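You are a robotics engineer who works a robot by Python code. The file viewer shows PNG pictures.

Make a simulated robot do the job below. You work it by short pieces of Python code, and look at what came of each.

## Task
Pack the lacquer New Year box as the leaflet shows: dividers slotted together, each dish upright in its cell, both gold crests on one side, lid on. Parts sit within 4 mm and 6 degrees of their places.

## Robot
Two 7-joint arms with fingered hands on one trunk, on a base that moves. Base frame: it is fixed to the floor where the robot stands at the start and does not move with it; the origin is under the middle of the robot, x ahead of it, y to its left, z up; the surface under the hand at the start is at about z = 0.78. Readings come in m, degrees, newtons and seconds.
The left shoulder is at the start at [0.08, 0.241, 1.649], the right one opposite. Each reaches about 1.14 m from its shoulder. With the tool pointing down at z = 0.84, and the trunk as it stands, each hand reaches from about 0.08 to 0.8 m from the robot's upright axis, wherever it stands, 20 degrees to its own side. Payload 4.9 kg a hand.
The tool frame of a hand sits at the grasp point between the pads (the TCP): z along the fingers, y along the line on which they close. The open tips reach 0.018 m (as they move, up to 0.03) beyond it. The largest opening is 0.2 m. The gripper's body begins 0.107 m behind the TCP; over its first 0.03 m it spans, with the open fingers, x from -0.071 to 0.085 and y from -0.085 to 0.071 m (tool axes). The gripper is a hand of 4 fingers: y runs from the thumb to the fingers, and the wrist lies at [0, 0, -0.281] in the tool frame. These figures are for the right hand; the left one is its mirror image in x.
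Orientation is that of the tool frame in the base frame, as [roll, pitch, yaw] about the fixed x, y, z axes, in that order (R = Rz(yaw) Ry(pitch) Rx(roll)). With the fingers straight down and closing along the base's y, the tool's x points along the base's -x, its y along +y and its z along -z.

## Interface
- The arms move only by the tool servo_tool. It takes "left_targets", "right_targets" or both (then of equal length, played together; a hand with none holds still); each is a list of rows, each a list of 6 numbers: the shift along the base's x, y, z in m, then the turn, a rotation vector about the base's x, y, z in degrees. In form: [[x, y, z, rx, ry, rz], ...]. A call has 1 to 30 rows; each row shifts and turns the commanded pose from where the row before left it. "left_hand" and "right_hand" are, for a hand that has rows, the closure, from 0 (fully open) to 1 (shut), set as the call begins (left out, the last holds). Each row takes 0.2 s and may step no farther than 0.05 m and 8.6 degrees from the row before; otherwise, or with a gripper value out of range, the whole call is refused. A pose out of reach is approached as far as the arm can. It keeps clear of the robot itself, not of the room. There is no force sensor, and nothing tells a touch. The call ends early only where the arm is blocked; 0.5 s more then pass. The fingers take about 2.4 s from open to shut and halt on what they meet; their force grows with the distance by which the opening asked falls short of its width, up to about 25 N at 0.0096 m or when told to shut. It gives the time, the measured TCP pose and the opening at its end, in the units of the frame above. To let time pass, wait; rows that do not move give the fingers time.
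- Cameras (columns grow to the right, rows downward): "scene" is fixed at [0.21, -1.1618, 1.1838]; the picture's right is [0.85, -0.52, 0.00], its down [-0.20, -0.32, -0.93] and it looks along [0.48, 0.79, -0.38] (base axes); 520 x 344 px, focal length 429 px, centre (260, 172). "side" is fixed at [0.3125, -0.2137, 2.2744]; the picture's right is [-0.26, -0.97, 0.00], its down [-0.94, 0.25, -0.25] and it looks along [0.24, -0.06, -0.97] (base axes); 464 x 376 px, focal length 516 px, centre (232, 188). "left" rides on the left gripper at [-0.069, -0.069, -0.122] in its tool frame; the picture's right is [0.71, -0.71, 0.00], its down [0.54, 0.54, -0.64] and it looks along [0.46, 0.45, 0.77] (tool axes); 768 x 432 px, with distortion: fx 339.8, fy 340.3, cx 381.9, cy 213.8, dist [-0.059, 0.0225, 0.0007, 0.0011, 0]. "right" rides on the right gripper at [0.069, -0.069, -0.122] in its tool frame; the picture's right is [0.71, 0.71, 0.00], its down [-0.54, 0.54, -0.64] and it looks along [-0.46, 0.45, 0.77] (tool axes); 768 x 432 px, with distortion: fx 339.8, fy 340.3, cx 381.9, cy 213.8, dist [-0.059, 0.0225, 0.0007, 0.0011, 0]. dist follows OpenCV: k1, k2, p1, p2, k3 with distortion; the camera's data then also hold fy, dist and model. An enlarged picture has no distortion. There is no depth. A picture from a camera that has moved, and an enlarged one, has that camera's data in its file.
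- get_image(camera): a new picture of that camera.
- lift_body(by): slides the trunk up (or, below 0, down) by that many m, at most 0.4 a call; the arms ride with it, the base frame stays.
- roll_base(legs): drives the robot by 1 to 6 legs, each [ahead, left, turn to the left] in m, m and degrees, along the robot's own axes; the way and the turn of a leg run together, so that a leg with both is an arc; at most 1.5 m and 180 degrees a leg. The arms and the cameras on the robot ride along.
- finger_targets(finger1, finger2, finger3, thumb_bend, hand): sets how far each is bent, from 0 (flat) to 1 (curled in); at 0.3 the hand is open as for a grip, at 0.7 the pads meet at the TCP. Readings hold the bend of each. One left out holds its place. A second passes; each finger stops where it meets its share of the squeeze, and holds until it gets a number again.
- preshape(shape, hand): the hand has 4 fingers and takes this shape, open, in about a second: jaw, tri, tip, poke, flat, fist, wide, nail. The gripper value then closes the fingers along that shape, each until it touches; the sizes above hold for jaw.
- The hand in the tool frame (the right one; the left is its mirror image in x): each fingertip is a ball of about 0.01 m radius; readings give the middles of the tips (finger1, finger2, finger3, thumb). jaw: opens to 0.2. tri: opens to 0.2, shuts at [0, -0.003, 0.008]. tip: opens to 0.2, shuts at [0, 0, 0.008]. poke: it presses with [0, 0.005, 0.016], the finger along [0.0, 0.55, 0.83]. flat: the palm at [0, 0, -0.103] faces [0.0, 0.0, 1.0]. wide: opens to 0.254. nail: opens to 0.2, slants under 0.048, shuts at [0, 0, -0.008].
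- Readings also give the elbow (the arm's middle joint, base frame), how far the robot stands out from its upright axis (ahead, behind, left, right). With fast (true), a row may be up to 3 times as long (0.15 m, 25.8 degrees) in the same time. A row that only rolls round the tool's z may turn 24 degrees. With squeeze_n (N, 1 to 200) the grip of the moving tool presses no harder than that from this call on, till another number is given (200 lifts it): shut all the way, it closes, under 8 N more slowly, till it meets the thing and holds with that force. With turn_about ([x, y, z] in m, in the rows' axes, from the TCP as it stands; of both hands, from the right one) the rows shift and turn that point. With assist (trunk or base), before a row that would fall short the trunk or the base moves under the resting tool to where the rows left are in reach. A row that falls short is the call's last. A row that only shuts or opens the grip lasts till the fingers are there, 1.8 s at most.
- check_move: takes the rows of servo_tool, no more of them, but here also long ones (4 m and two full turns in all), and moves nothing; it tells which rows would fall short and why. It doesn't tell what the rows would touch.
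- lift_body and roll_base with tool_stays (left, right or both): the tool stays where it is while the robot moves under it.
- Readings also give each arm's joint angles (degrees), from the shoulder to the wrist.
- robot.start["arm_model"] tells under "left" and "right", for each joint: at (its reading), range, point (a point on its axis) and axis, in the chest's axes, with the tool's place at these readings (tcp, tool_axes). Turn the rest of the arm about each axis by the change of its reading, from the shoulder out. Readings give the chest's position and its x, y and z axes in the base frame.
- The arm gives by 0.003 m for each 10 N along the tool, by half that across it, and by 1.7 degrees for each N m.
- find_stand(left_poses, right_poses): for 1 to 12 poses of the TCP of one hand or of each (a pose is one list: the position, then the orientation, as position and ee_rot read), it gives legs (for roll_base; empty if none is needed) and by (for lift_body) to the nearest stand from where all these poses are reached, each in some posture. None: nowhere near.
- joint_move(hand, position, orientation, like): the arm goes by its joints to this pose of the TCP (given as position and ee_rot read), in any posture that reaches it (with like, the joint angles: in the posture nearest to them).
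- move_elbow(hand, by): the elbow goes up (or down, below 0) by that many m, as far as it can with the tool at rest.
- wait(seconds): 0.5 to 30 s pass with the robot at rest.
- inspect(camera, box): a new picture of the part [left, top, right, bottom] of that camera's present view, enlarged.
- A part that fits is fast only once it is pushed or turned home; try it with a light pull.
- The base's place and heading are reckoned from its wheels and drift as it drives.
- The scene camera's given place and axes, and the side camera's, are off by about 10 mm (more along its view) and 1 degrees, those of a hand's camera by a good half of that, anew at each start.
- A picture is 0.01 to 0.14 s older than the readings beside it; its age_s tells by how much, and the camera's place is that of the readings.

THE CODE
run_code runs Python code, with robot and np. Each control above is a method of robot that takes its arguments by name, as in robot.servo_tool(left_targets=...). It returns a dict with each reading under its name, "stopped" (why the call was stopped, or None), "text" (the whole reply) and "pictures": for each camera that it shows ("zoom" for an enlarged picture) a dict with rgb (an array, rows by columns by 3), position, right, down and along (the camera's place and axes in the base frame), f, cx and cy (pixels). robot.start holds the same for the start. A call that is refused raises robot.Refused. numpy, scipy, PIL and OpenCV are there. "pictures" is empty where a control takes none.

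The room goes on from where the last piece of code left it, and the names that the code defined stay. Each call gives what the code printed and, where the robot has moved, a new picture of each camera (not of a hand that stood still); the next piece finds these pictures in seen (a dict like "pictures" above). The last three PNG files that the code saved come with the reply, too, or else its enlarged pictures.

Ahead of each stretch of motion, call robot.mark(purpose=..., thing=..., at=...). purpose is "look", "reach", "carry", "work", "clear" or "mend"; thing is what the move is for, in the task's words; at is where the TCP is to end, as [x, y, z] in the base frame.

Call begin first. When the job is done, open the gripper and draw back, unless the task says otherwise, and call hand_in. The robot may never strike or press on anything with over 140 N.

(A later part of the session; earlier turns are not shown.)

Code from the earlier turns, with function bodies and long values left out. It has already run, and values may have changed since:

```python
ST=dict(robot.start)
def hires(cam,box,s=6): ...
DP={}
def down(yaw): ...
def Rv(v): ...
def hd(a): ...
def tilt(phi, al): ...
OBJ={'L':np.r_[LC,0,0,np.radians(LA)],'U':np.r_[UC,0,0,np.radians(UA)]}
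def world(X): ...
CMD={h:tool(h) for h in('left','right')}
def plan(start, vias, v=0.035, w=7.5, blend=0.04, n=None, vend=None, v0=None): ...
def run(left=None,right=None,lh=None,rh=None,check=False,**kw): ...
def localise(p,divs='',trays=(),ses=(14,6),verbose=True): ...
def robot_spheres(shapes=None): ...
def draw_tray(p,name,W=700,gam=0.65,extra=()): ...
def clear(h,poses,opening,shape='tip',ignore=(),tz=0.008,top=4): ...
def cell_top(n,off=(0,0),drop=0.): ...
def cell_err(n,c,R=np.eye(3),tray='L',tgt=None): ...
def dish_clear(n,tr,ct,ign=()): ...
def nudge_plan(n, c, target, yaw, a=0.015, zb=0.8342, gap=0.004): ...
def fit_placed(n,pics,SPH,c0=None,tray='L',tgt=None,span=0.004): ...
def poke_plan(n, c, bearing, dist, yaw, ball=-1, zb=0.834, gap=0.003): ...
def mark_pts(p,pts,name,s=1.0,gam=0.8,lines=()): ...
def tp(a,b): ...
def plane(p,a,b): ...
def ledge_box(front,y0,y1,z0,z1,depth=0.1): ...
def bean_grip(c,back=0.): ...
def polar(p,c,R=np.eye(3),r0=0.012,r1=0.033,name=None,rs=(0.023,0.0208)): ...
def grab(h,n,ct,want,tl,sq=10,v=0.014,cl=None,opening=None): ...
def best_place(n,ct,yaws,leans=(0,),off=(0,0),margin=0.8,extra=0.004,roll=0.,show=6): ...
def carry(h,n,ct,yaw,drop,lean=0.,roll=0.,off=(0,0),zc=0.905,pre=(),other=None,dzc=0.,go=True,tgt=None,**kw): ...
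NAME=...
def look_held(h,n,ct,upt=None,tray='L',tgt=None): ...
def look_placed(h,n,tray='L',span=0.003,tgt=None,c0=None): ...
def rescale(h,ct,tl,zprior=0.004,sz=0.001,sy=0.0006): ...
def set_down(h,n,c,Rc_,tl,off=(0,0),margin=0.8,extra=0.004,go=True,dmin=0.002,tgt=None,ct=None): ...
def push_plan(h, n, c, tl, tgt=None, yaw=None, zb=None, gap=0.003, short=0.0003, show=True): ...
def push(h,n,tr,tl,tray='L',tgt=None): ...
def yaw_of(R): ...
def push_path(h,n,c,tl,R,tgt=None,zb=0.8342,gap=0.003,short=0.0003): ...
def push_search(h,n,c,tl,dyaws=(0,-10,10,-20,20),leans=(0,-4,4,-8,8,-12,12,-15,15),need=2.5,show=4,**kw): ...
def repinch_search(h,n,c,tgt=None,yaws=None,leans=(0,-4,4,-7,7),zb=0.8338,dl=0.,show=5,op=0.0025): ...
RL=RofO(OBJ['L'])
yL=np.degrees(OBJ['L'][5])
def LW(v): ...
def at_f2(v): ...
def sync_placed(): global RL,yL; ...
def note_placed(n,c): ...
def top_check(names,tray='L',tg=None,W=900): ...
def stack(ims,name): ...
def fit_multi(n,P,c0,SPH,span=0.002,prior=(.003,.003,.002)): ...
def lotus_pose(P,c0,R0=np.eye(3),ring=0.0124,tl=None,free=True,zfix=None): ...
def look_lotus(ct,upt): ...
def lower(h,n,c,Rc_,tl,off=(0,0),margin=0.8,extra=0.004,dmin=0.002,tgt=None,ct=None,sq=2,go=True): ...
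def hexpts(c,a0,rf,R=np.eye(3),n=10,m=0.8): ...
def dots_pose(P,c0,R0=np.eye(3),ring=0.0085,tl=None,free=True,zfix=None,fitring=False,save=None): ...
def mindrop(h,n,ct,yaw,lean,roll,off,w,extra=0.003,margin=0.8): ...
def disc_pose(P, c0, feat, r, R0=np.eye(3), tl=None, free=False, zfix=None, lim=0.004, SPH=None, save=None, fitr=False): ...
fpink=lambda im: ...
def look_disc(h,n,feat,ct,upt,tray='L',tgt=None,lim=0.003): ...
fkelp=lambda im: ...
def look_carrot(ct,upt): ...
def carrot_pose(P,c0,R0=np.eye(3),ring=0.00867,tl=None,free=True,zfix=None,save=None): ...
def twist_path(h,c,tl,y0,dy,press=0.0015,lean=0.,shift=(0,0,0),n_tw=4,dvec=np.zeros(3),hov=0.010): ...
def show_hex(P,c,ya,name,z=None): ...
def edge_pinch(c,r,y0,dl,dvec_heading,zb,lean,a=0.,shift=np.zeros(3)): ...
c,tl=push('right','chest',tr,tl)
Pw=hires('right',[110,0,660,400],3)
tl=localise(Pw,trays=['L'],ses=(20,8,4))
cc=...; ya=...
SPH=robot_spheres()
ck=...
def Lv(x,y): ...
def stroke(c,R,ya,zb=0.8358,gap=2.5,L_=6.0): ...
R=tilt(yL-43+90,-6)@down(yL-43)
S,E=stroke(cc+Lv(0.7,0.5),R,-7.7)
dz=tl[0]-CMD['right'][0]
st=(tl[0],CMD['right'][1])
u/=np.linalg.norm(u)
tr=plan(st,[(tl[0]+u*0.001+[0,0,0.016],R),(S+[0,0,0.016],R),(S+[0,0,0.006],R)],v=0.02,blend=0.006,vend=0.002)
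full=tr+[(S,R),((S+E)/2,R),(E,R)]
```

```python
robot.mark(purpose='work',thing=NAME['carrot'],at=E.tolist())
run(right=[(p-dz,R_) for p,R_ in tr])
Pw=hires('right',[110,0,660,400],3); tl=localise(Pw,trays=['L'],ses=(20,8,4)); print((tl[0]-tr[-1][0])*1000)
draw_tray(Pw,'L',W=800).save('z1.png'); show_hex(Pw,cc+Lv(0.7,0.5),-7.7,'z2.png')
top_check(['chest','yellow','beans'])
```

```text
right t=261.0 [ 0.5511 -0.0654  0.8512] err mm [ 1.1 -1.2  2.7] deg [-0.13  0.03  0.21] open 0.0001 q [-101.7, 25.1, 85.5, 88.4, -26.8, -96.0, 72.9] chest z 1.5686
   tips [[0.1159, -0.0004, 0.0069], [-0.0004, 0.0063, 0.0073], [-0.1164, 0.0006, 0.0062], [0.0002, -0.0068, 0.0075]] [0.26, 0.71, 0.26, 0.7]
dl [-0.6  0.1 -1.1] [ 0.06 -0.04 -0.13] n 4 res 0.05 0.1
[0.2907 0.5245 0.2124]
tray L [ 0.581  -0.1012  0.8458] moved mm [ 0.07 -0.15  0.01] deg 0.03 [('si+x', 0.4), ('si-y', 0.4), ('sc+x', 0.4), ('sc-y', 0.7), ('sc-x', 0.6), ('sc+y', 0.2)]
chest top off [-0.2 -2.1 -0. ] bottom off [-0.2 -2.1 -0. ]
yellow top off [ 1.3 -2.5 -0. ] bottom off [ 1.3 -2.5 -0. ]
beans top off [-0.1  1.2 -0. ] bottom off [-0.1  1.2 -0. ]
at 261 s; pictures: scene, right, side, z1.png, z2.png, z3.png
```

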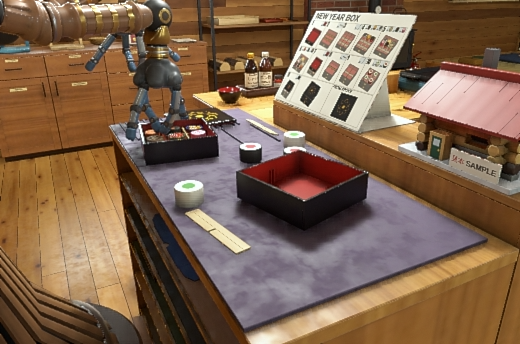

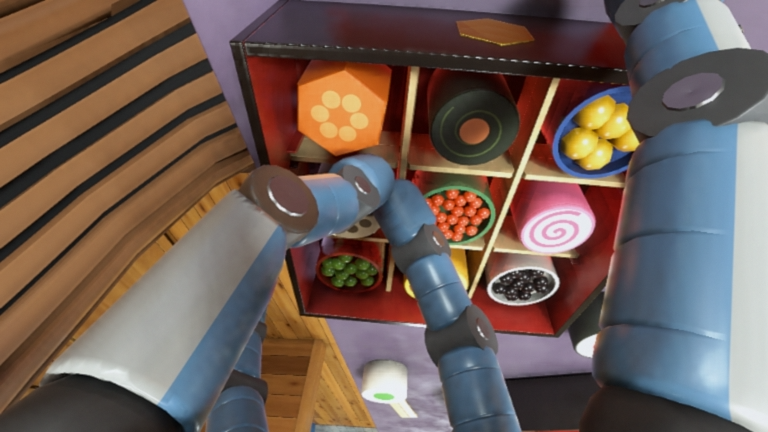

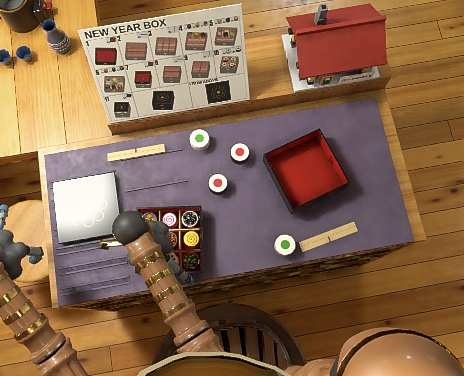

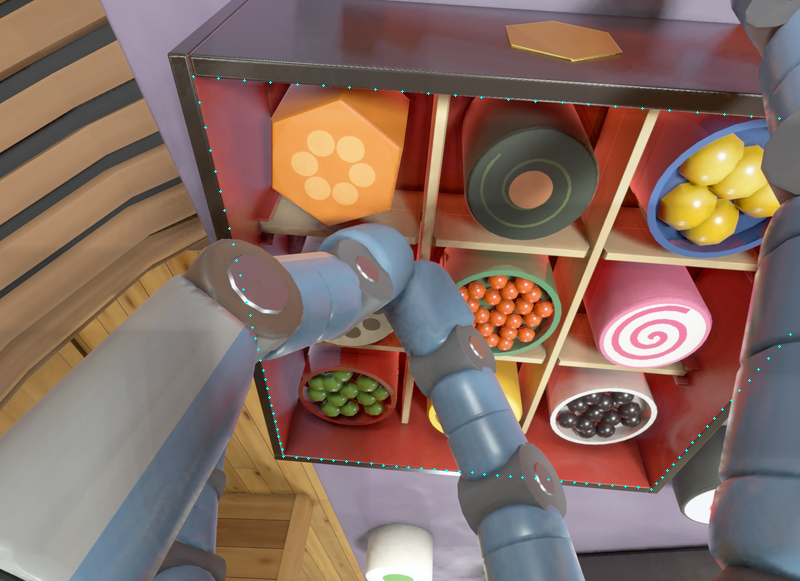

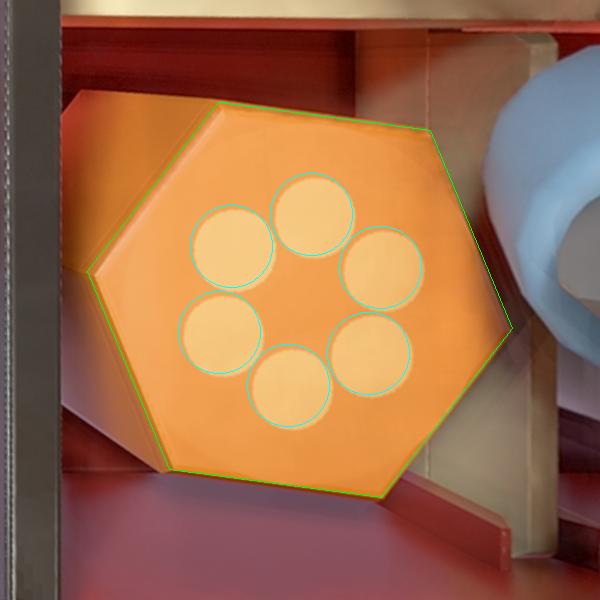

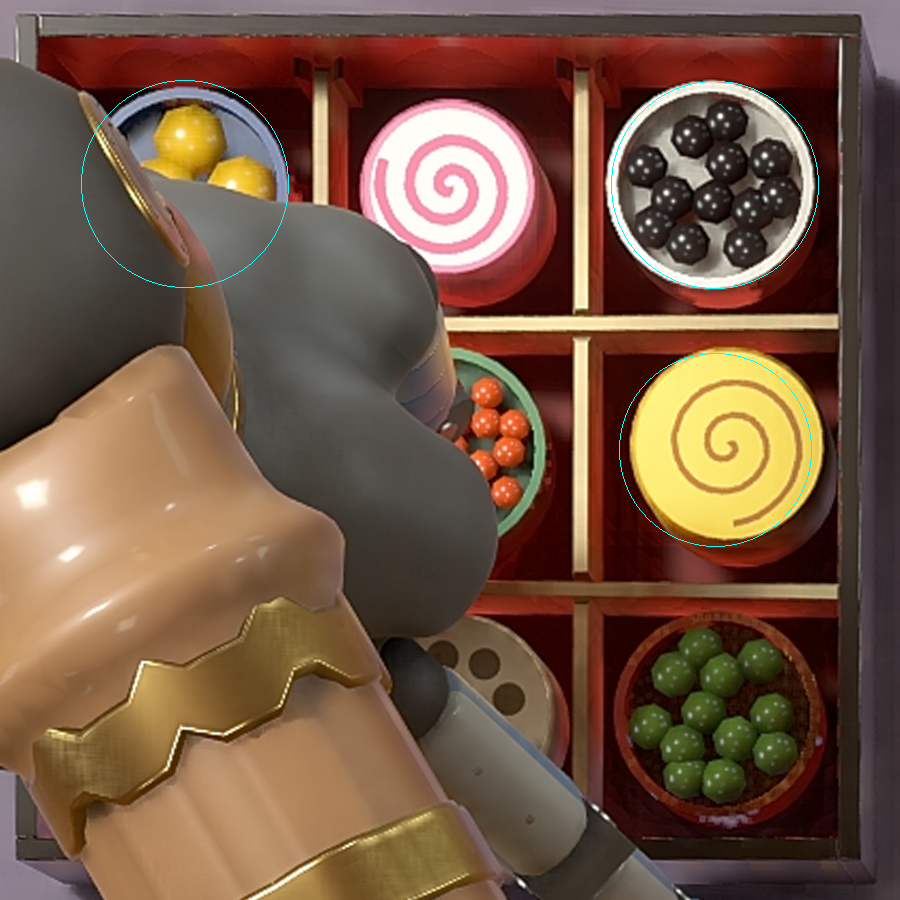

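```python
for _ in range(2): cc,Rcc,ya=carrot_pose(Pw,cc,tl=tl,free=False)
cell_err('carrot',cc)
S,E=stroke(cc,R,(ya-yL+30)%60-30); dz=tl[0]-CMD['right'][0]
tr=plan((tl[0],R),[(S,R),(E,R)],v=0.004,blend=0.001,vend=0.001,v0=0.003); print(len(tr),clear('right',tr,-0.006,'tipin',ignore=('carrot',)))
run(right=[(p-dz,R_) for p,R_ in tr])
Pw=hires('right',[110,0,660,400],3); tl=localise(Pw,trays=['L'],ses=(20,8,4)); print((tl[0]-tr[-1][0])*1000)
for _ in range(2): cc,Rcc,ya=carrot_pose(Pw,cc,tl=tl,free=False)
cell_err('carrot',cc); show_hex(Pw,cc,(ya-yL+30)%60-30,'z2.png')
```

```text
dots 6 rms px 0.12 moved [ 0.3  0.   0.  -0.   0. ] flat normal 38.7 vs tray -7.7 in tool [  9.2 -35.7  20.3] up [-0.105  0.001 -0.994]
dots 6 rms px 0.12 moved [-0. -0. -0. -0.  0.] flat normal 38.7 vs tray -7.7 in tool [  9.2 -35.7  20.3] up [-0.105  0.001 -0.994]
carrot top off [-0.7 -1.7 -0.1] bottom off [-0.7 -1.7 -0.1]
4 [('in1', 2.1, 'f1', 3), ('in3', 2.1, 'f1', 3), ('lotus', 3.8, 'f1', 1), ('roe', 4.8, 'f1', 1)]
right t=262.1 [ 0.5566 -0.0588  0.8452] err mm [1.2 0.3 2.9] deg [-0.12  0.04  0.07] open 0.0001 q [-99.5, 25.7, 84.1, 86.2, -27.4, -94.7, 72.9] chest z 1.5686
   tips [[0.1149, -0.0008, 0.0056], [-0.0004, 0.0063, 0.0073], [-0.1164, 0.0006, 0.0062], [0.0002, -0.0068, 0.0075]] [0.26, 0.71, 0.26, 0.7]
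dl [-0.5 -1.7 -1.6] [ 0.06 -0.02  0.  ] n 4 res 0.06 0.1
[ 0.3653 -0.2724 -0.2603]
dots 6 rms px 0.16 moved [-0.  -0.2 -0.1 -0.   0. ] flat normal 38.7 vs tray -7.7 in tool [  0.9 -34.7  14.8] up [-0.105  0.001 -0.994]
dots 6 rms px 0.16 moved [ 0.  0.  0. -0.  0.] flat normal 38.7 vs tray -7.7 in tool [  0.9 -34.7  14.8] up [-0.105  0.001 -0.994]
carrot top off [-0.6 -1.9 -0.1] bottom off [-0.6 -1.9 -0.1]
at 262 s; pictures: scene, right, side, z2.png
```

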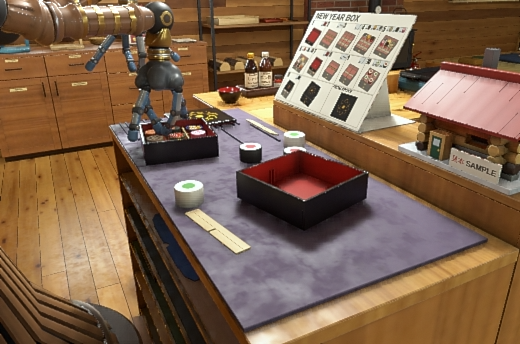

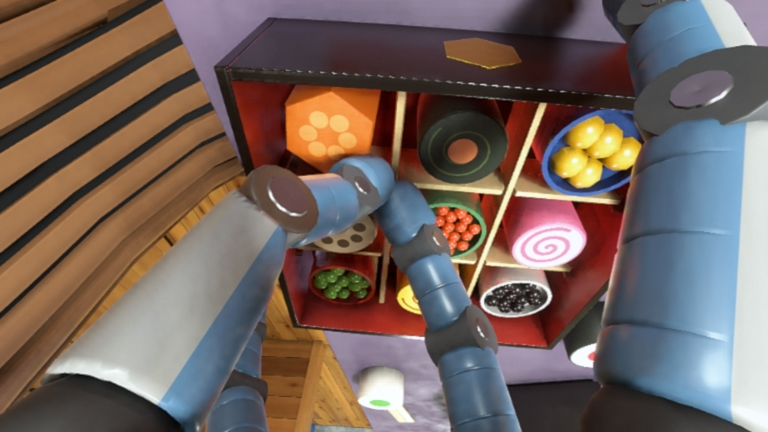

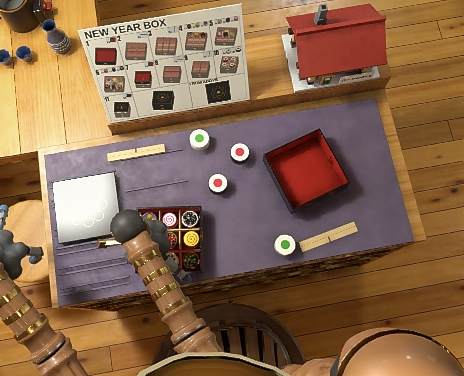

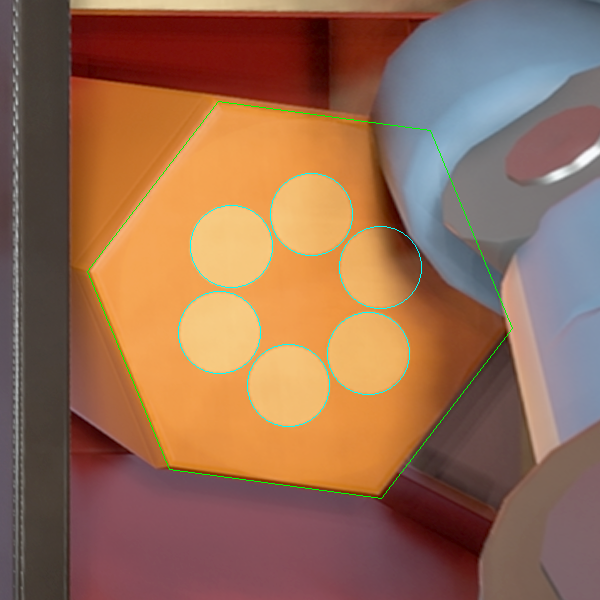

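```python
p0=CMD['right'][0]; d=Lv(5.5*np.cos(np.radians(75)),5.5*np.sin(np.radians(75)))
run(right=plan(CMD['right'],[(p0+d,R)],v=0.002,n=3,vend=0.001,v0=0.002))
Pw=hires('right',[110,0,660,400],3); tl=localise(Pw,trays=['L'],ses=(20,8,4))
cc=cc+Lv(0,2)
for _ in range(2): cc,Rcc,ya=carrot_pose(Pw,cc,tl=tl,free=False)
cell_err('carrot',cc); show_hex(Pw,cc,(ya-yL+30)%60-30,'z2.png')
```

```text
right t=263.0 [ 0.5586 -0.0548  0.8442] err mm [ 0.6 -0.5  1.9] deg [-0.22 -0.06  0.18] open 0.0001 q [-98.6, 26.2, 83.4, 85.4, -27.9, -94.4, 73.0] chest z 1.5686
   tips [[0.1149, -0.0008, 0.0056], [-0.0004, 0.0063, 0.0073], [-0.1164, 0.0006, 0.0062], [0.0002, -0.0068, 0.0075]] [0.26, 0.71, 0.26, 0.7]
dl [-0.4 -0.8 -0.7] [ 0.14  0.01 -0.05] n 4 res 0.09 0.2
dots 6 rms px 0.27 moved [-0.3 -1.7  0.4 -0.  -0. ] flat normal 38.8 vs tray -7.6 in tool [ -3.3 -31.7  14.5] up [-0.105  0.002 -0.995]
dots 6 rms px 0.29 moved [ 0.   0.   0.1 -0.  -0. ] flat normal 38.8 vs tray -7.6 in tool [ -3.3 -31.7  14.5] up [-0.105  0.002 -0.995]
carrot top off [-0.5 -1.7  0.3] bottom off [-0.5 -1.7  0.3]
at 263 s; pictures: scene, right, side, z2.png
```

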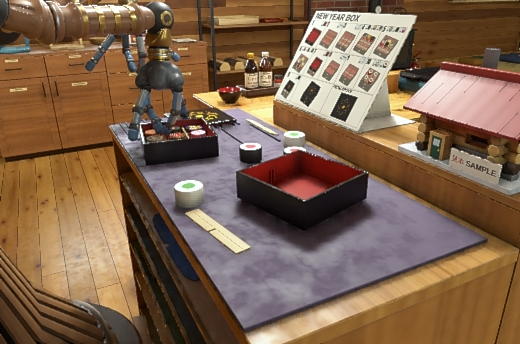

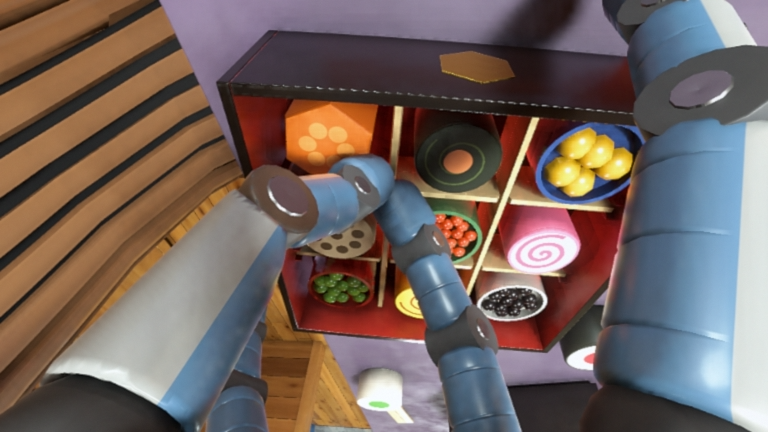

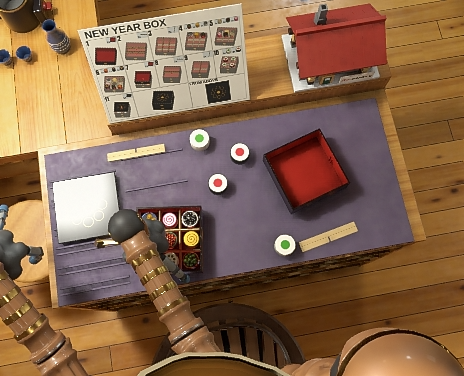

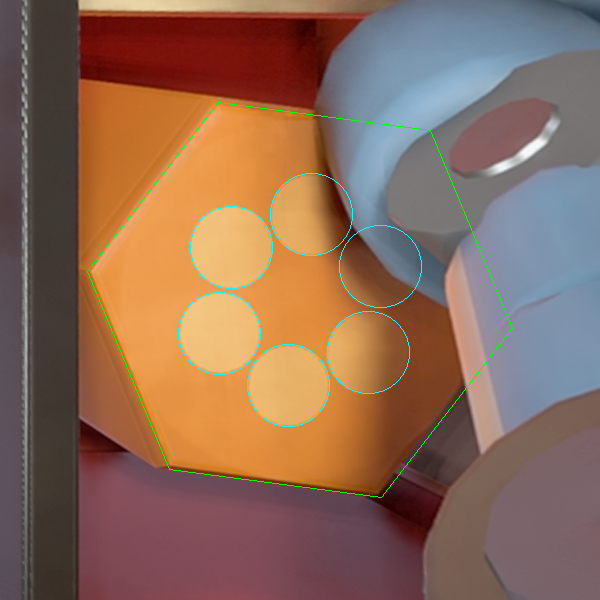

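```python
d=Lv(5.0*np.cos(np.radians(85)),5.0*np.sin(np.radians(85))); dz=tl[0]-CMD['right'][0]
ball=np.array([0,-0.0068,0.0075]); b0=tl[0]+R@ball; R2=Rv([0,0,-8])@R
tr=plan((tl[0],R),[(b0+d-R2@ball,R2)],v=0.002,w=3,n=3,vend=0.001,v0=0.002)
print(len(tr),clear('right',tr,-0.006,'tipin',ignore=('carrot',)))
run(right=[(p-dz,R_) for p,R_ in tr]); R=R2
Pw=hires('right',[110,0,660,400],3); tl=localise(Pw,trays=['L'],ses=(20,8,4))
cc=cc+Lv(0,1.5)
for _ in range(2): cc,Rcc,ya=carrot_pose(Pw,cc,tl=tl,free=False)
cell_err('carrot',cc); show_hex(Pw,cc,(ya-yL+30)%60-30,'z2.png')
```

```text
3 [('in3', 1.6, 'f1', 0), ('in1', 2.3, 'f1', 0), ('kelp', 6.6, 'f1', 2), ('roe', 7.7, 'f1', 0)]
right t=264.1 [ 0.5603 -0.0502  0.8447] err mm [ 1.4 -0.1  2.3] deg [-0.23  0.3   0.3 ] open 0.0001 q [-97.7, 28.2, 84.7, 84.8, -29.3, -93.9, 79.2] chest z 1.5686
   tips [[0.1149, -0.0008, 0.0056], [-0.0004, 0.0063, 0.0073], [-0.1164, 0.0006, 0.0062], [0.0002, -0.0068, 0.0075]] [0.26, 0.71, 0.26, 0.7]
dl [-1.  -1.6 -1. ] [ 0.02 -0.03 -0.16] n 4 res 0.1 0.2
dots 4 rms px 0.09 moved [-0.9 -0.3 -0.2 -0.   0. ] flat normal 39.9 vs tray -6.5 in tool [ -9.8 -29.2  15.8] up [-0.11   0.001 -0.994]
dots 4 rms px 0.1 moved [-0. -0. -0. -0.  0.] flat normal 39.9 vs tray -6.5 in tool [ -9.8 -29.2  15.8] up [-0.11   0.001 -0.994]
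carrot top off [-1.3 -0.7  0.1] bottom off [-1.3 -0.7  0.1]
at 264 s; pictures: scene, right, side, z2.png
```

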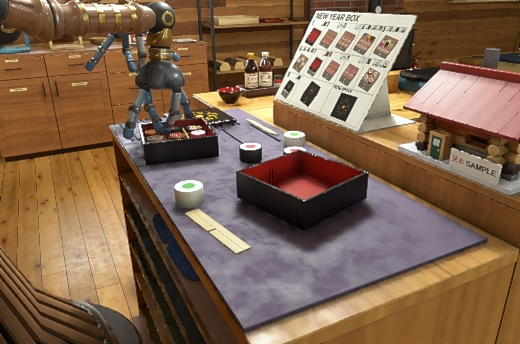

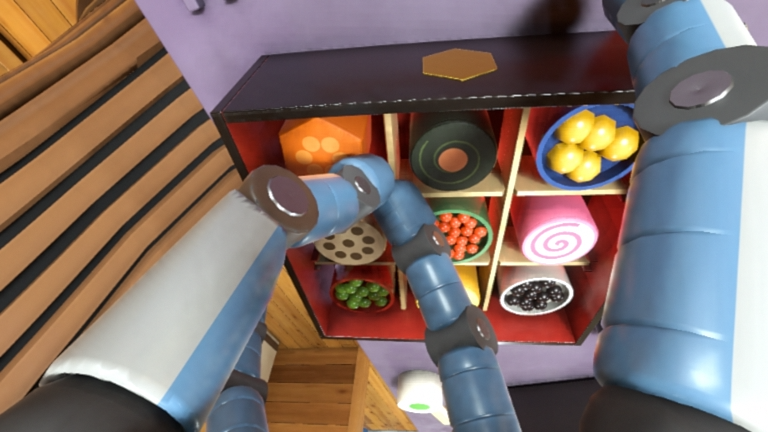

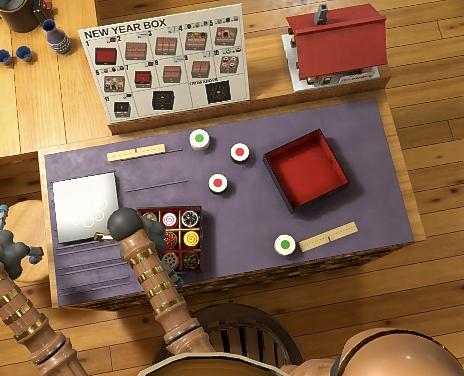

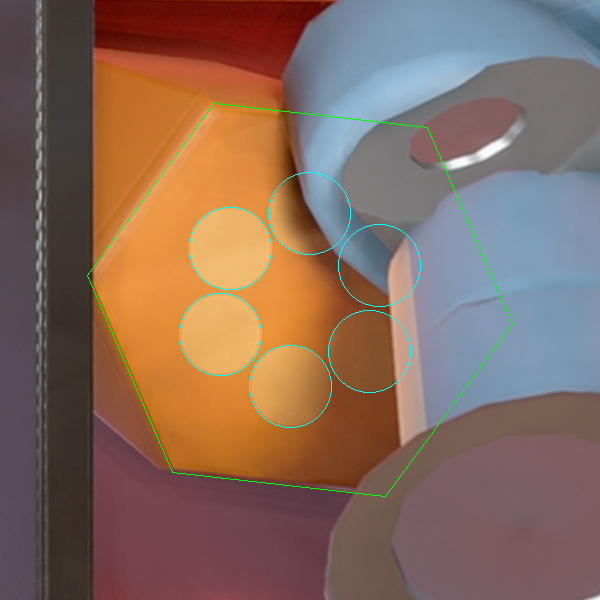

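```python
note_placed('carrot',cc); cCar=cc.copy()
for op,dl in ((0.008,0.003),(0.010,0.003),(0.012,0.002),(0.008,0.005)):
    tr,tw,dz=twist_path('right',cCar,tl,yL-48,8,lean=0,press=0.003,dvec=hd(yL-42)*dl,hov=0.008)
    print(op,dl,len(tr),clear('right',tw,op,'tip',ignore=('carrot',),top=3))
print(ST['right_fingertips'] if 'right_fingertips' in ST else ST.keys())
```

```text
0.008 0.003 4 [('L', -1.7, 'f3', 4), ('in1', 9.3, 'f1', 0), ('in3', 10.1, 'f1', 4)]
0.01 0.003 4 [('L', -2.3, 'f3', 4), ('in1', 8.8, 'f1', 0), ('in3', 9.6, 'f1', 4)]
0.012 0.002 4 [('L', -3.5, 'f3', 4), ('in1', 8.7, 'f1', 0), ('in3', 9.7, 'f1', 4)]
0.008 0.005 4 [('L', -0.3, 'f3', 4), ('in1', 8.4, 'f1', 0), ('in3', 9.0, 'f1', 4)]
[[0.1149, -0.0008, 0.0056], [-0.0004, 0.0063, 0.0073], [-0.1164, 0.0006, 0.0062], [0.0002, -0.0068, 0.0075]]
at 264 s; pictures: none, as the robot has not moved
```

```python
R2=tilt(yL-40+90,-6)@down(yL-40); dz=tl[0]-CMD['right'][0]; zb=0.8350
def ballpose(b,R_,z=zb): return (np.r_[(cCar+Lv(*b))[:2],z]-R_@ball,R_)
def pol(r,a): return np.array([r*np.cos(np.radians(a)),r*np.sin(np.radians(a))])
a=-66.5; Sx=pol(26.2,a)+pol(1.5,a+90); Ex=Sx+pol(7.5,a+125)
b0=tl[0]+R@ball; print(((b0-cCar)@RL*1000).round(1))
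tr=plan((tl[0],R),[ballpose(pol(28,-32),R,zb+0.003),ballpose(pol(28.5,-52),R2,zb+0.003),ballpose(Sx,R2)],v=0.007,w=4,blend=0.002,vend=0.002)
tr2=plan(ballpose(Sx,R2),[ballpose(Ex,R2)],v=0.002,n=4,vend=0.001,v0=0.002)
print(len(tr),len(tr2),clear('right',tr+tr2,-0.006,'tipin',ignore=('carrot',)))
run(right=[(p-dz,R_) for p,R_ in tr+tr2]); R=R2
Pw=hires('right',[110,0,660,400],3); tl=localise(Pw,trays=['L'],ses=(20,8,4)); print((tl[0]-tr2[-1][0])*1000)
cc=cCar+Lv(0.3,1.5)
for _ in range(2): cc,Rcc,ya=carrot_pose(Pw,cc,tl=tl,free=False)
cell_err('carrot',cc); show_hex(Pw,cc,(ya-yL+30)%60-30,'z2.png')
```

```text
[ 22.4 -10.6   7.2]
5 4 [('in1', 0.8, 'f1', 6), ('in3', 1.2, 'f1', 8), ('lotus', 2.7, 'f1', 4), ('roe', 7.0, 'f1', 3)]
right t=266.2 [ 0.5526 -0.0541  0.8433] err mm [ 0.7 -0.1  2.1] deg [-0.3   0.16 -0.13] open 0.0001 q [-99.6, 25.2, 82.8, 85.8, -27.2, -94.9, 71.5] chest z 1.5686
   tips [[0.1149, -0.0008, 0.0056], [-0.0004, 0.0063, 0.0073], [-0.1164, 0.0006, 0.0062], [0.0002, -0.0068, 0.0075]] [0.26, 0.71, 0.26, 0.7]
dl [-0.2 -1.  -0.6] [ 0.04 -0.05  0.  ] n 4 res 0.08 0.2
[0.4209 0.5678 0.1156]
dots 5 rms px 0.11 moved [-1.8  0.8 -0.2  0.   0. ] flat normal 38.7 vs tray -7.7 in tool [  3.3 -32.1  13.5] up [-0.109  0.002 -0.994]
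dots 5 rms px 0.11 moved [-0. -0. -0. -0.  0.] flat normal 38.7 vs tray -7.7 in tool [  3.3 -32.1  13.5] up [-0.109  0.002 -0.994]
carrot top off [-2.9  1.1 -0.1] bottom off [-2.9  1.1 -0.1]
at 266 s; pictures: scene, right, side, z2.png
```

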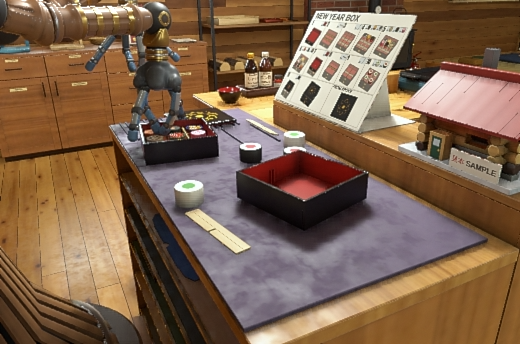

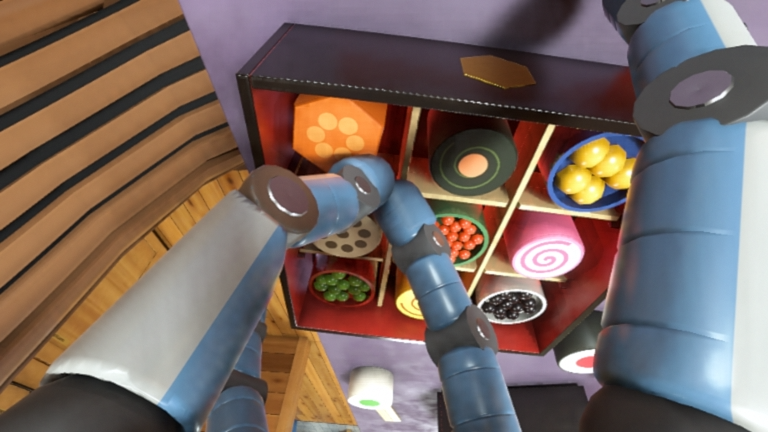

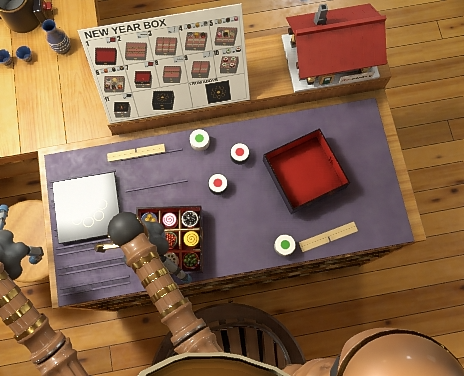

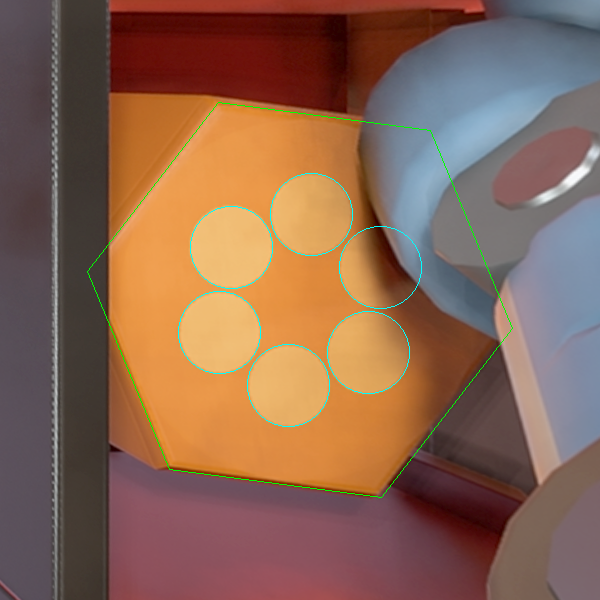

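```python
note_placed('carrot',cc); cCar=cc.copy(); print(cCar)
R3=down(yL-46); dz=tl[0]-CMD['right'][0]
pc=np.r_[(cCar+hd(yL-42)*0.003)[:2],cCar[2]+0.0163]
tr=plan((tl[0],R),[(tl[0]+[0,0,0.009],R),(pc+[0,0,0.008],R3),(pc,R3)],v=0.008,w=4,blend=0.003,vend=0.001)
print(len(tr),clear('right',tr,0.004,'tip',ignore=('carrot',)),clear('right',tr[:4],-0.004,'tipin',ignore=('carrot',)))
run(right=[(p-dz,R_) for p,R_ in tr],rh=1-0.005/0.2); R=R3
Pw=hires('right',[110,0,660,400],3); tl=localise(Pw,trays=['L'],ses=(20,8,4)); print((tl[0]-tr[-1][0])*1000)
show_hex(Pw,cCar,-7.7,'z2.png'); draw_tray(Pw,'L',W=800).save('z1.png')
```

```text
[ 0.535  -0.0282  0.8287]
6 [('L', -0.3, 'f3', 5), ('in1', 8.2, 'f1', 0), ('in3', 8.2, 'f1', 0), ('roe', 10.9, 'f1', 0)] [('in1', 8.2, 'f1', 0), ('in3', 8.3, 'f1', 0), ('L', 9.4, 'f3', 3), ('roe', 13.2, 'f1', 0)]
right t=267.9 [ 0.5365 -0.03    0.8471] err mm [ 0.4 -0.4  3.4] deg [-0.03  0.05  0.24] open 0.0053 q [-106.0, 14.0, 74.1, 90.5, -13.6, -94.3, 90.7] chest z 1.5703
   tips [[0.1459, -0.0003, -0.013], [0.0, 0.0122, 0.0074], [-0.1457, -0.0003, -0.0117], [0.0, -0.0112, 0.0086]] [0.0, 0.7, 0.0, 0.69]
dl [-0.4 -0.3  0.4] [-0.   -0.03 -0.02] n 4 res 0.07 0.2
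[-0.5518  0.3407  2.4081]
at 268 s; pictures: scene, right, side, z2.png, z1.png
```

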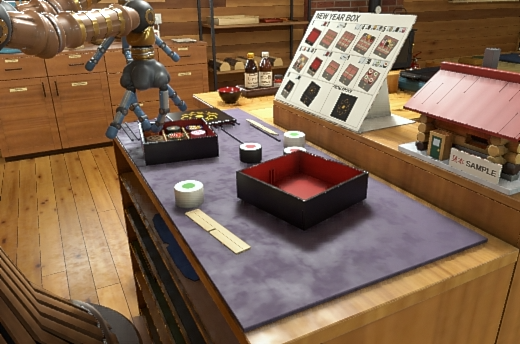

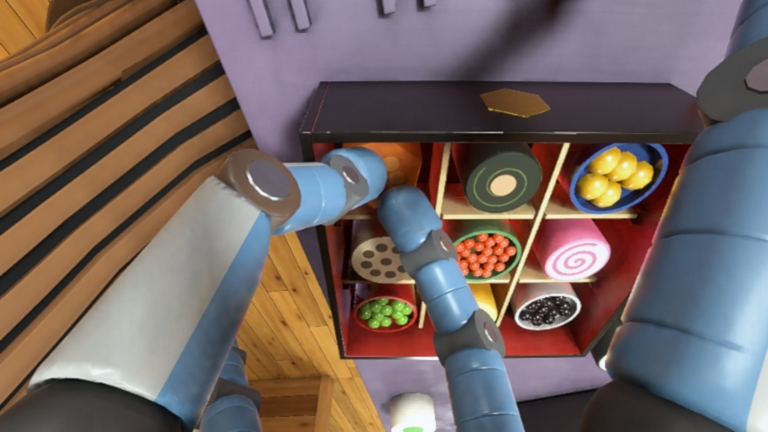

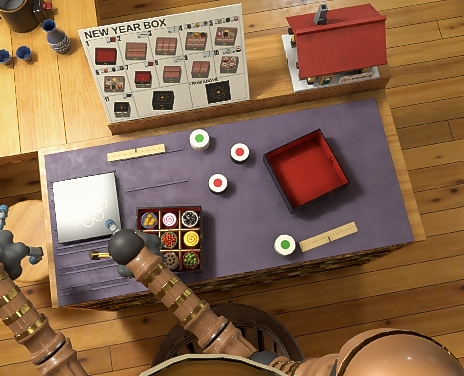

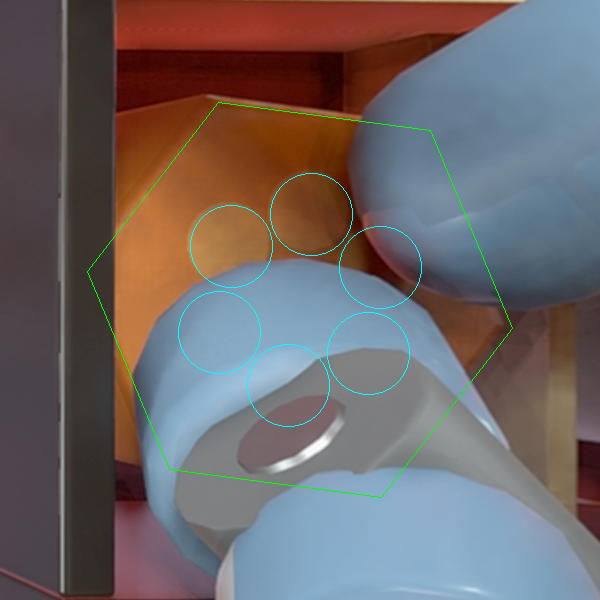

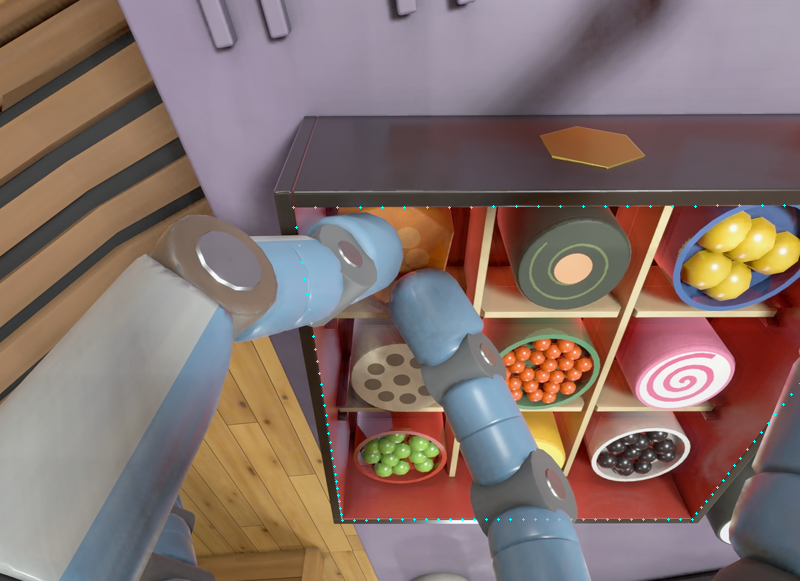

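```python
p0,R0c=CMD['right']; dz=tl[0]-p0; piv=np.r_[cCar[:2],p0[2]]-np.r_[dz[:2],0]; d=Lv(*pol(4.0,-45))
tr=[]
for s in np.linspace(0,1,6)[1:]:
    Q=Rv([0,0,9*s]); tr.append((piv+Q@(p0-piv)+d*s+[0,0,0.0008],Q@R0c))
run(right=tr); R=CMD['right'][1]
Pw=hires('right',[110,0,660,400],3); tl=localise(Pw,trays=['L'],ses=(20,8,4)); print(tl[0])
show_hex(Pw,cCar,-7.7,'z2.png'); show_hex(Pw,cCar+d,0,'z3.png'); draw_tray(Pw,'L',W=800).save('z1.png')
```

```text
right t=269.4 [ 0.5394 -0.0323  0.8494] err mm [0.9 0.5 5. ] deg [ 0.26  0.25 -0.14] open 0.0054 q [-97.7, 9.9, 61.9, 90.7, -8.5, -95.3, 86.1] chest z 1.5699
   tips [[0.1459, -0.0003, -0.013], [-0.0002, 0.0123, 0.0075], [-0.1457, -0.0003, -0.0117], [0.0, -0.0117, 0.008]] [0.0, 0.69, 0.0, 0.69]
dl [-0.5 -0.8 -1.4] [ 0.08 -0.   -0.03] n 4 res 0.07 0.2
[ 0.5389 -0.0329  0.8478]
at 269 s; pictures: scene, right, side, z2.png, z3.png, z1.png
```

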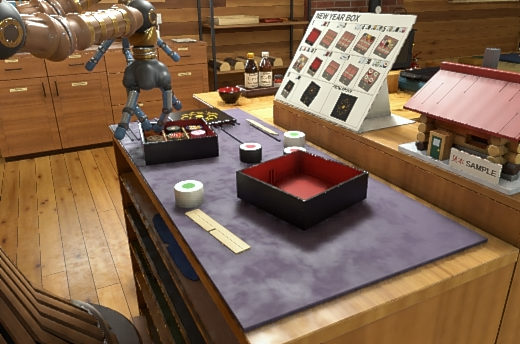

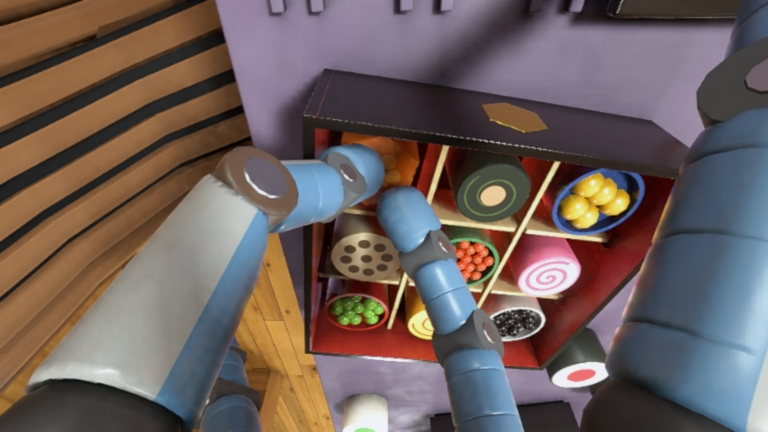

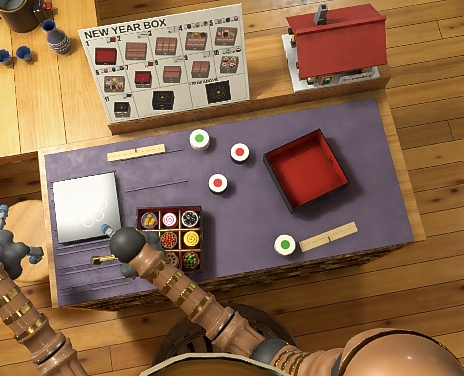

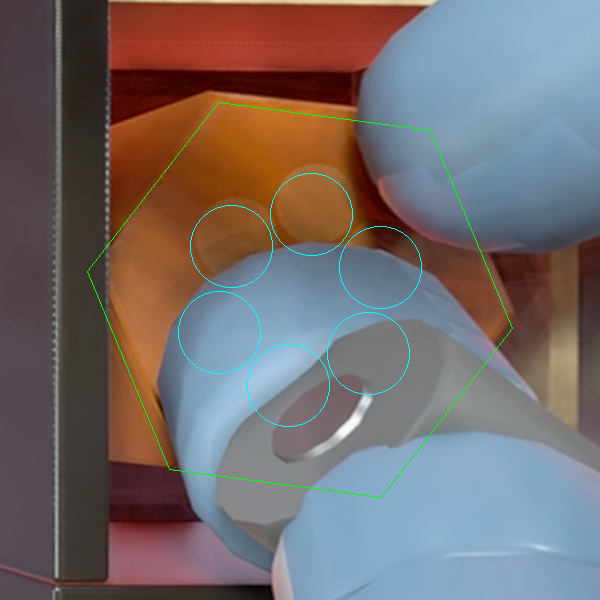

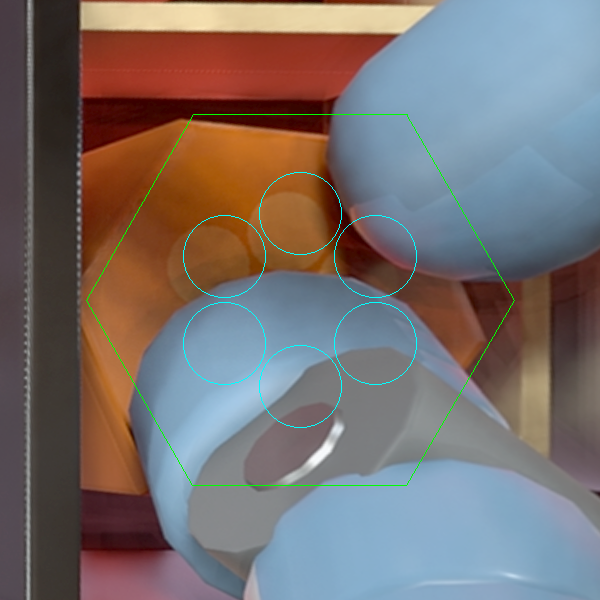

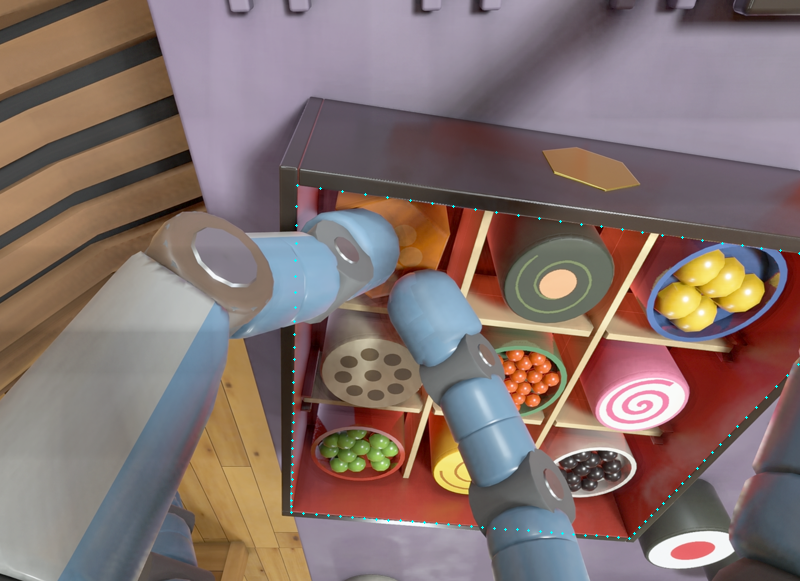

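```python
cCar=cCar+Lv(0.6,-0.2); note_placed('carrot',cCar)
note_placed('yellow',cell_top('yellow',(0.0013,-0.0027))); note_placed('chest',cell_top('chest',(-0.001,-0.001)))
F2=np.array([-0.1457,-0.0002,-0.0125]); F0=np.array([0.1459,0.0,-0.013])
def tip_at(F,R_,xy,z): return (np.r_[(OBJ['L'][:3]+Lv(*xy))[:2],z]-R_@F,R_)
def side_clear(F,R_,xy,z,ignore=(),r=0.0105):
    p,_=tip_at(F,R_,xy,z); s=np.sign(F[0]); ln=np.array([F,[s*0.128,0,-0.033],[s*0.100,0,-0.062]]); X=np.vstack([np.linspace(ln[0],ln[1],6),np.linspace(ln[1],ln[2],6)])@R_.T+p; rad=np.r_[np.linspace(r,0.0125,6),np.full(6,0.0135)]
    return sorted([(round(float((v-rad).min())*1000,1),k) for k,v in world(X).items() if k not in ignore])[:3]
Ry=tilt(yL-20+90,20)@down(yL-20)
ys=np.array([1.3,-61.7])+pol(30.5,-28); ye=ys+pol(5.0,132); print(ys,ye)
for xy in (ys,ye): print(side_clear(F2,Ry,xy,0.8357,('yellow',)),[a for a in clear('right',[tip_at(F2,Ry,xy,0.8357)],0.005,'tip',ignore=('yellow',),top=6) if a[2]!='f2'][:2])
A=tip_at(F2,Ry,ys,0.8357); print(A[0])
r=run(right=[(tl[0]+[0,0,0.03],R),(A[0]+[0,0,0.03],Ry),A],check=True)
```

```text
[ 28.2299 -76.0189] [ 24.8842 -72.3032]
[(1.5, 'L'), (2.3, 'in4'), (3.6, 'beans')] [('chest', 26.6, 'f3', 0)]
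[(2.6, 'in4'), (4.7, 'beans'), (5.2, 'L')] [('chest', 26.6, 'f3', 0)]
[ 0.6689 -0.0642  0.8738]
every row is in reach
right fingertips at the last pose, as now bent (base frame): [[0.744, 0.045, 0.937], [0.682, -0.071, 0.867], [0.593, -0.183, 0.837], [0.662, -0.057, 0.868]]
at 269 s; pictures: scene, side
```

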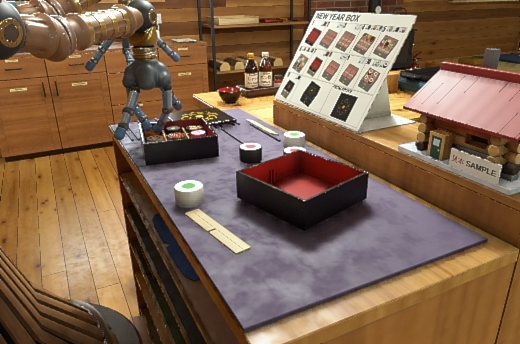

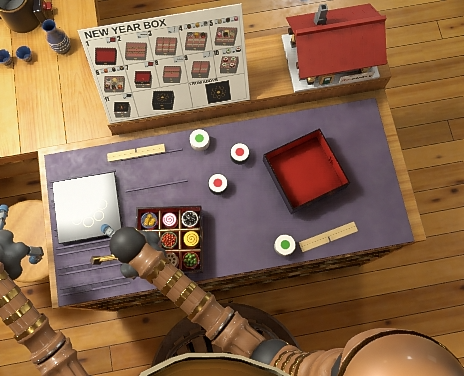

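```python
p0,R0c=CMD['right']; dz=np.array([0.0003,-0.0005,0.0014]); st=(p0+dz,R0c)
tr=plan(st,[(st[0]+[0,0,0.03],R0c),(A[0]+[0,0,0.032],Ry),(A[0]+[0,0,0.014],Ry)],v=0.025,w=6,blend=0.012,vend=0.002)
print(len(tr),clear('right',tr[1:],0.005,'tip',ignore=()))
robot.mark(purpose='work',thing=NAME['yellow'],at=A[0].tolist())
run(right=[(p-dz,R_) for p,R_ in tr])
Pw=hires('right',[60,0,660,432],3); tl=localise(Pw,trays=['L'],ses=(20,8,4)); print((tl[0]-tr[-1][0])*1000)
tp=np.array(ST['right_fingertips']); print('f2 at',((tl[0]+tl[1]@F2-OBJ['L'][:3])@RL*1000).round(1),tp[2])
draw_tray(Pw,'L',W=900).save('z1.png')
S_=hires('side',[128,195,210,280],6); S_['blur']=0.6
cc=cCar.copy()
for _ in range(2): cc,Rcc,ya=carrot_pose(S_,cc,free=False,zfix=0.8287)
cell_err('carrot',cc); top_check(['chest','yellow','peas','roe'])
```

```text
9 [('L', 4.2, 'f2', 7), ('yellow', 9.5, 'f2', 7), ('beans', 9.7, 'f2', 7), ('in4', 13.7, 'f2', 7)]
right t=271.5 [ 0.6706 -0.0645  0.8889] err mm [ 2.  -0.8  2.5] deg [-0.21  0.1  -0.13] open 0.0047 q [-78.1, 8.2, 55.5, 94.5, 4.2, -82.5, 55.6] chest z 1.5684
   tips [[0.1459, -0.0003, -0.013], [0.0, 0.013, 0.0094], [-0.1457, -0.0003, -0.0117], [0.0, -0.0117, 0.008]] [0.0, 0.69, 0.0, 0.69]
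dl [-0.7 -0.1 -0.6] [0.11 0.07 0.06] n 3 res 0.28 0.3
[ 0.862  -0.1301  0.3226]
f2 at [ 28.8 -76.    4.6] [-0.1457 -0.0003 -0.0117]
dots 6 rms px 0.05 moved [ 0.5  0.3 -0.   0.  -0. ] flat normal 40.3 vs tray -6.1
dots 6 rms px 0.05 moved [-0.  0.  0.  0. -0.] flat normal 40.3 vs tray -6.1
carrot top off [-1.9  1.3 -0.1] bottom off [-1.9  1.3 -0.1]
tray L [ 0.581  -0.1006  0.8458] moved mm [-0.08  0.57 -0.02] deg -0.01 [('si-x', 0.4), ('si+y', 0.3), ('sc+x', 0.5), ('sc-y', 0.6), ('sc-x', 0.5), ('sc+y', 0.6)]
chest top off [1.  1.1 0. ] bottom off [1.  1.1 0. ]
yellow top off [-7.9 -0.7 -0. ] bottom off [-7.9 -0.7 -0. ]
peas top off [ 0.6 -0.9 -0. ] bottom off [ 0.6 -0.9 -0. ]
roe top off [ 0.1  1.3 -0. ] bottom off [ 0.1  1.3 -0. ]
at 271 s; pictures: scene, right, side, z1.png, z3.png
```

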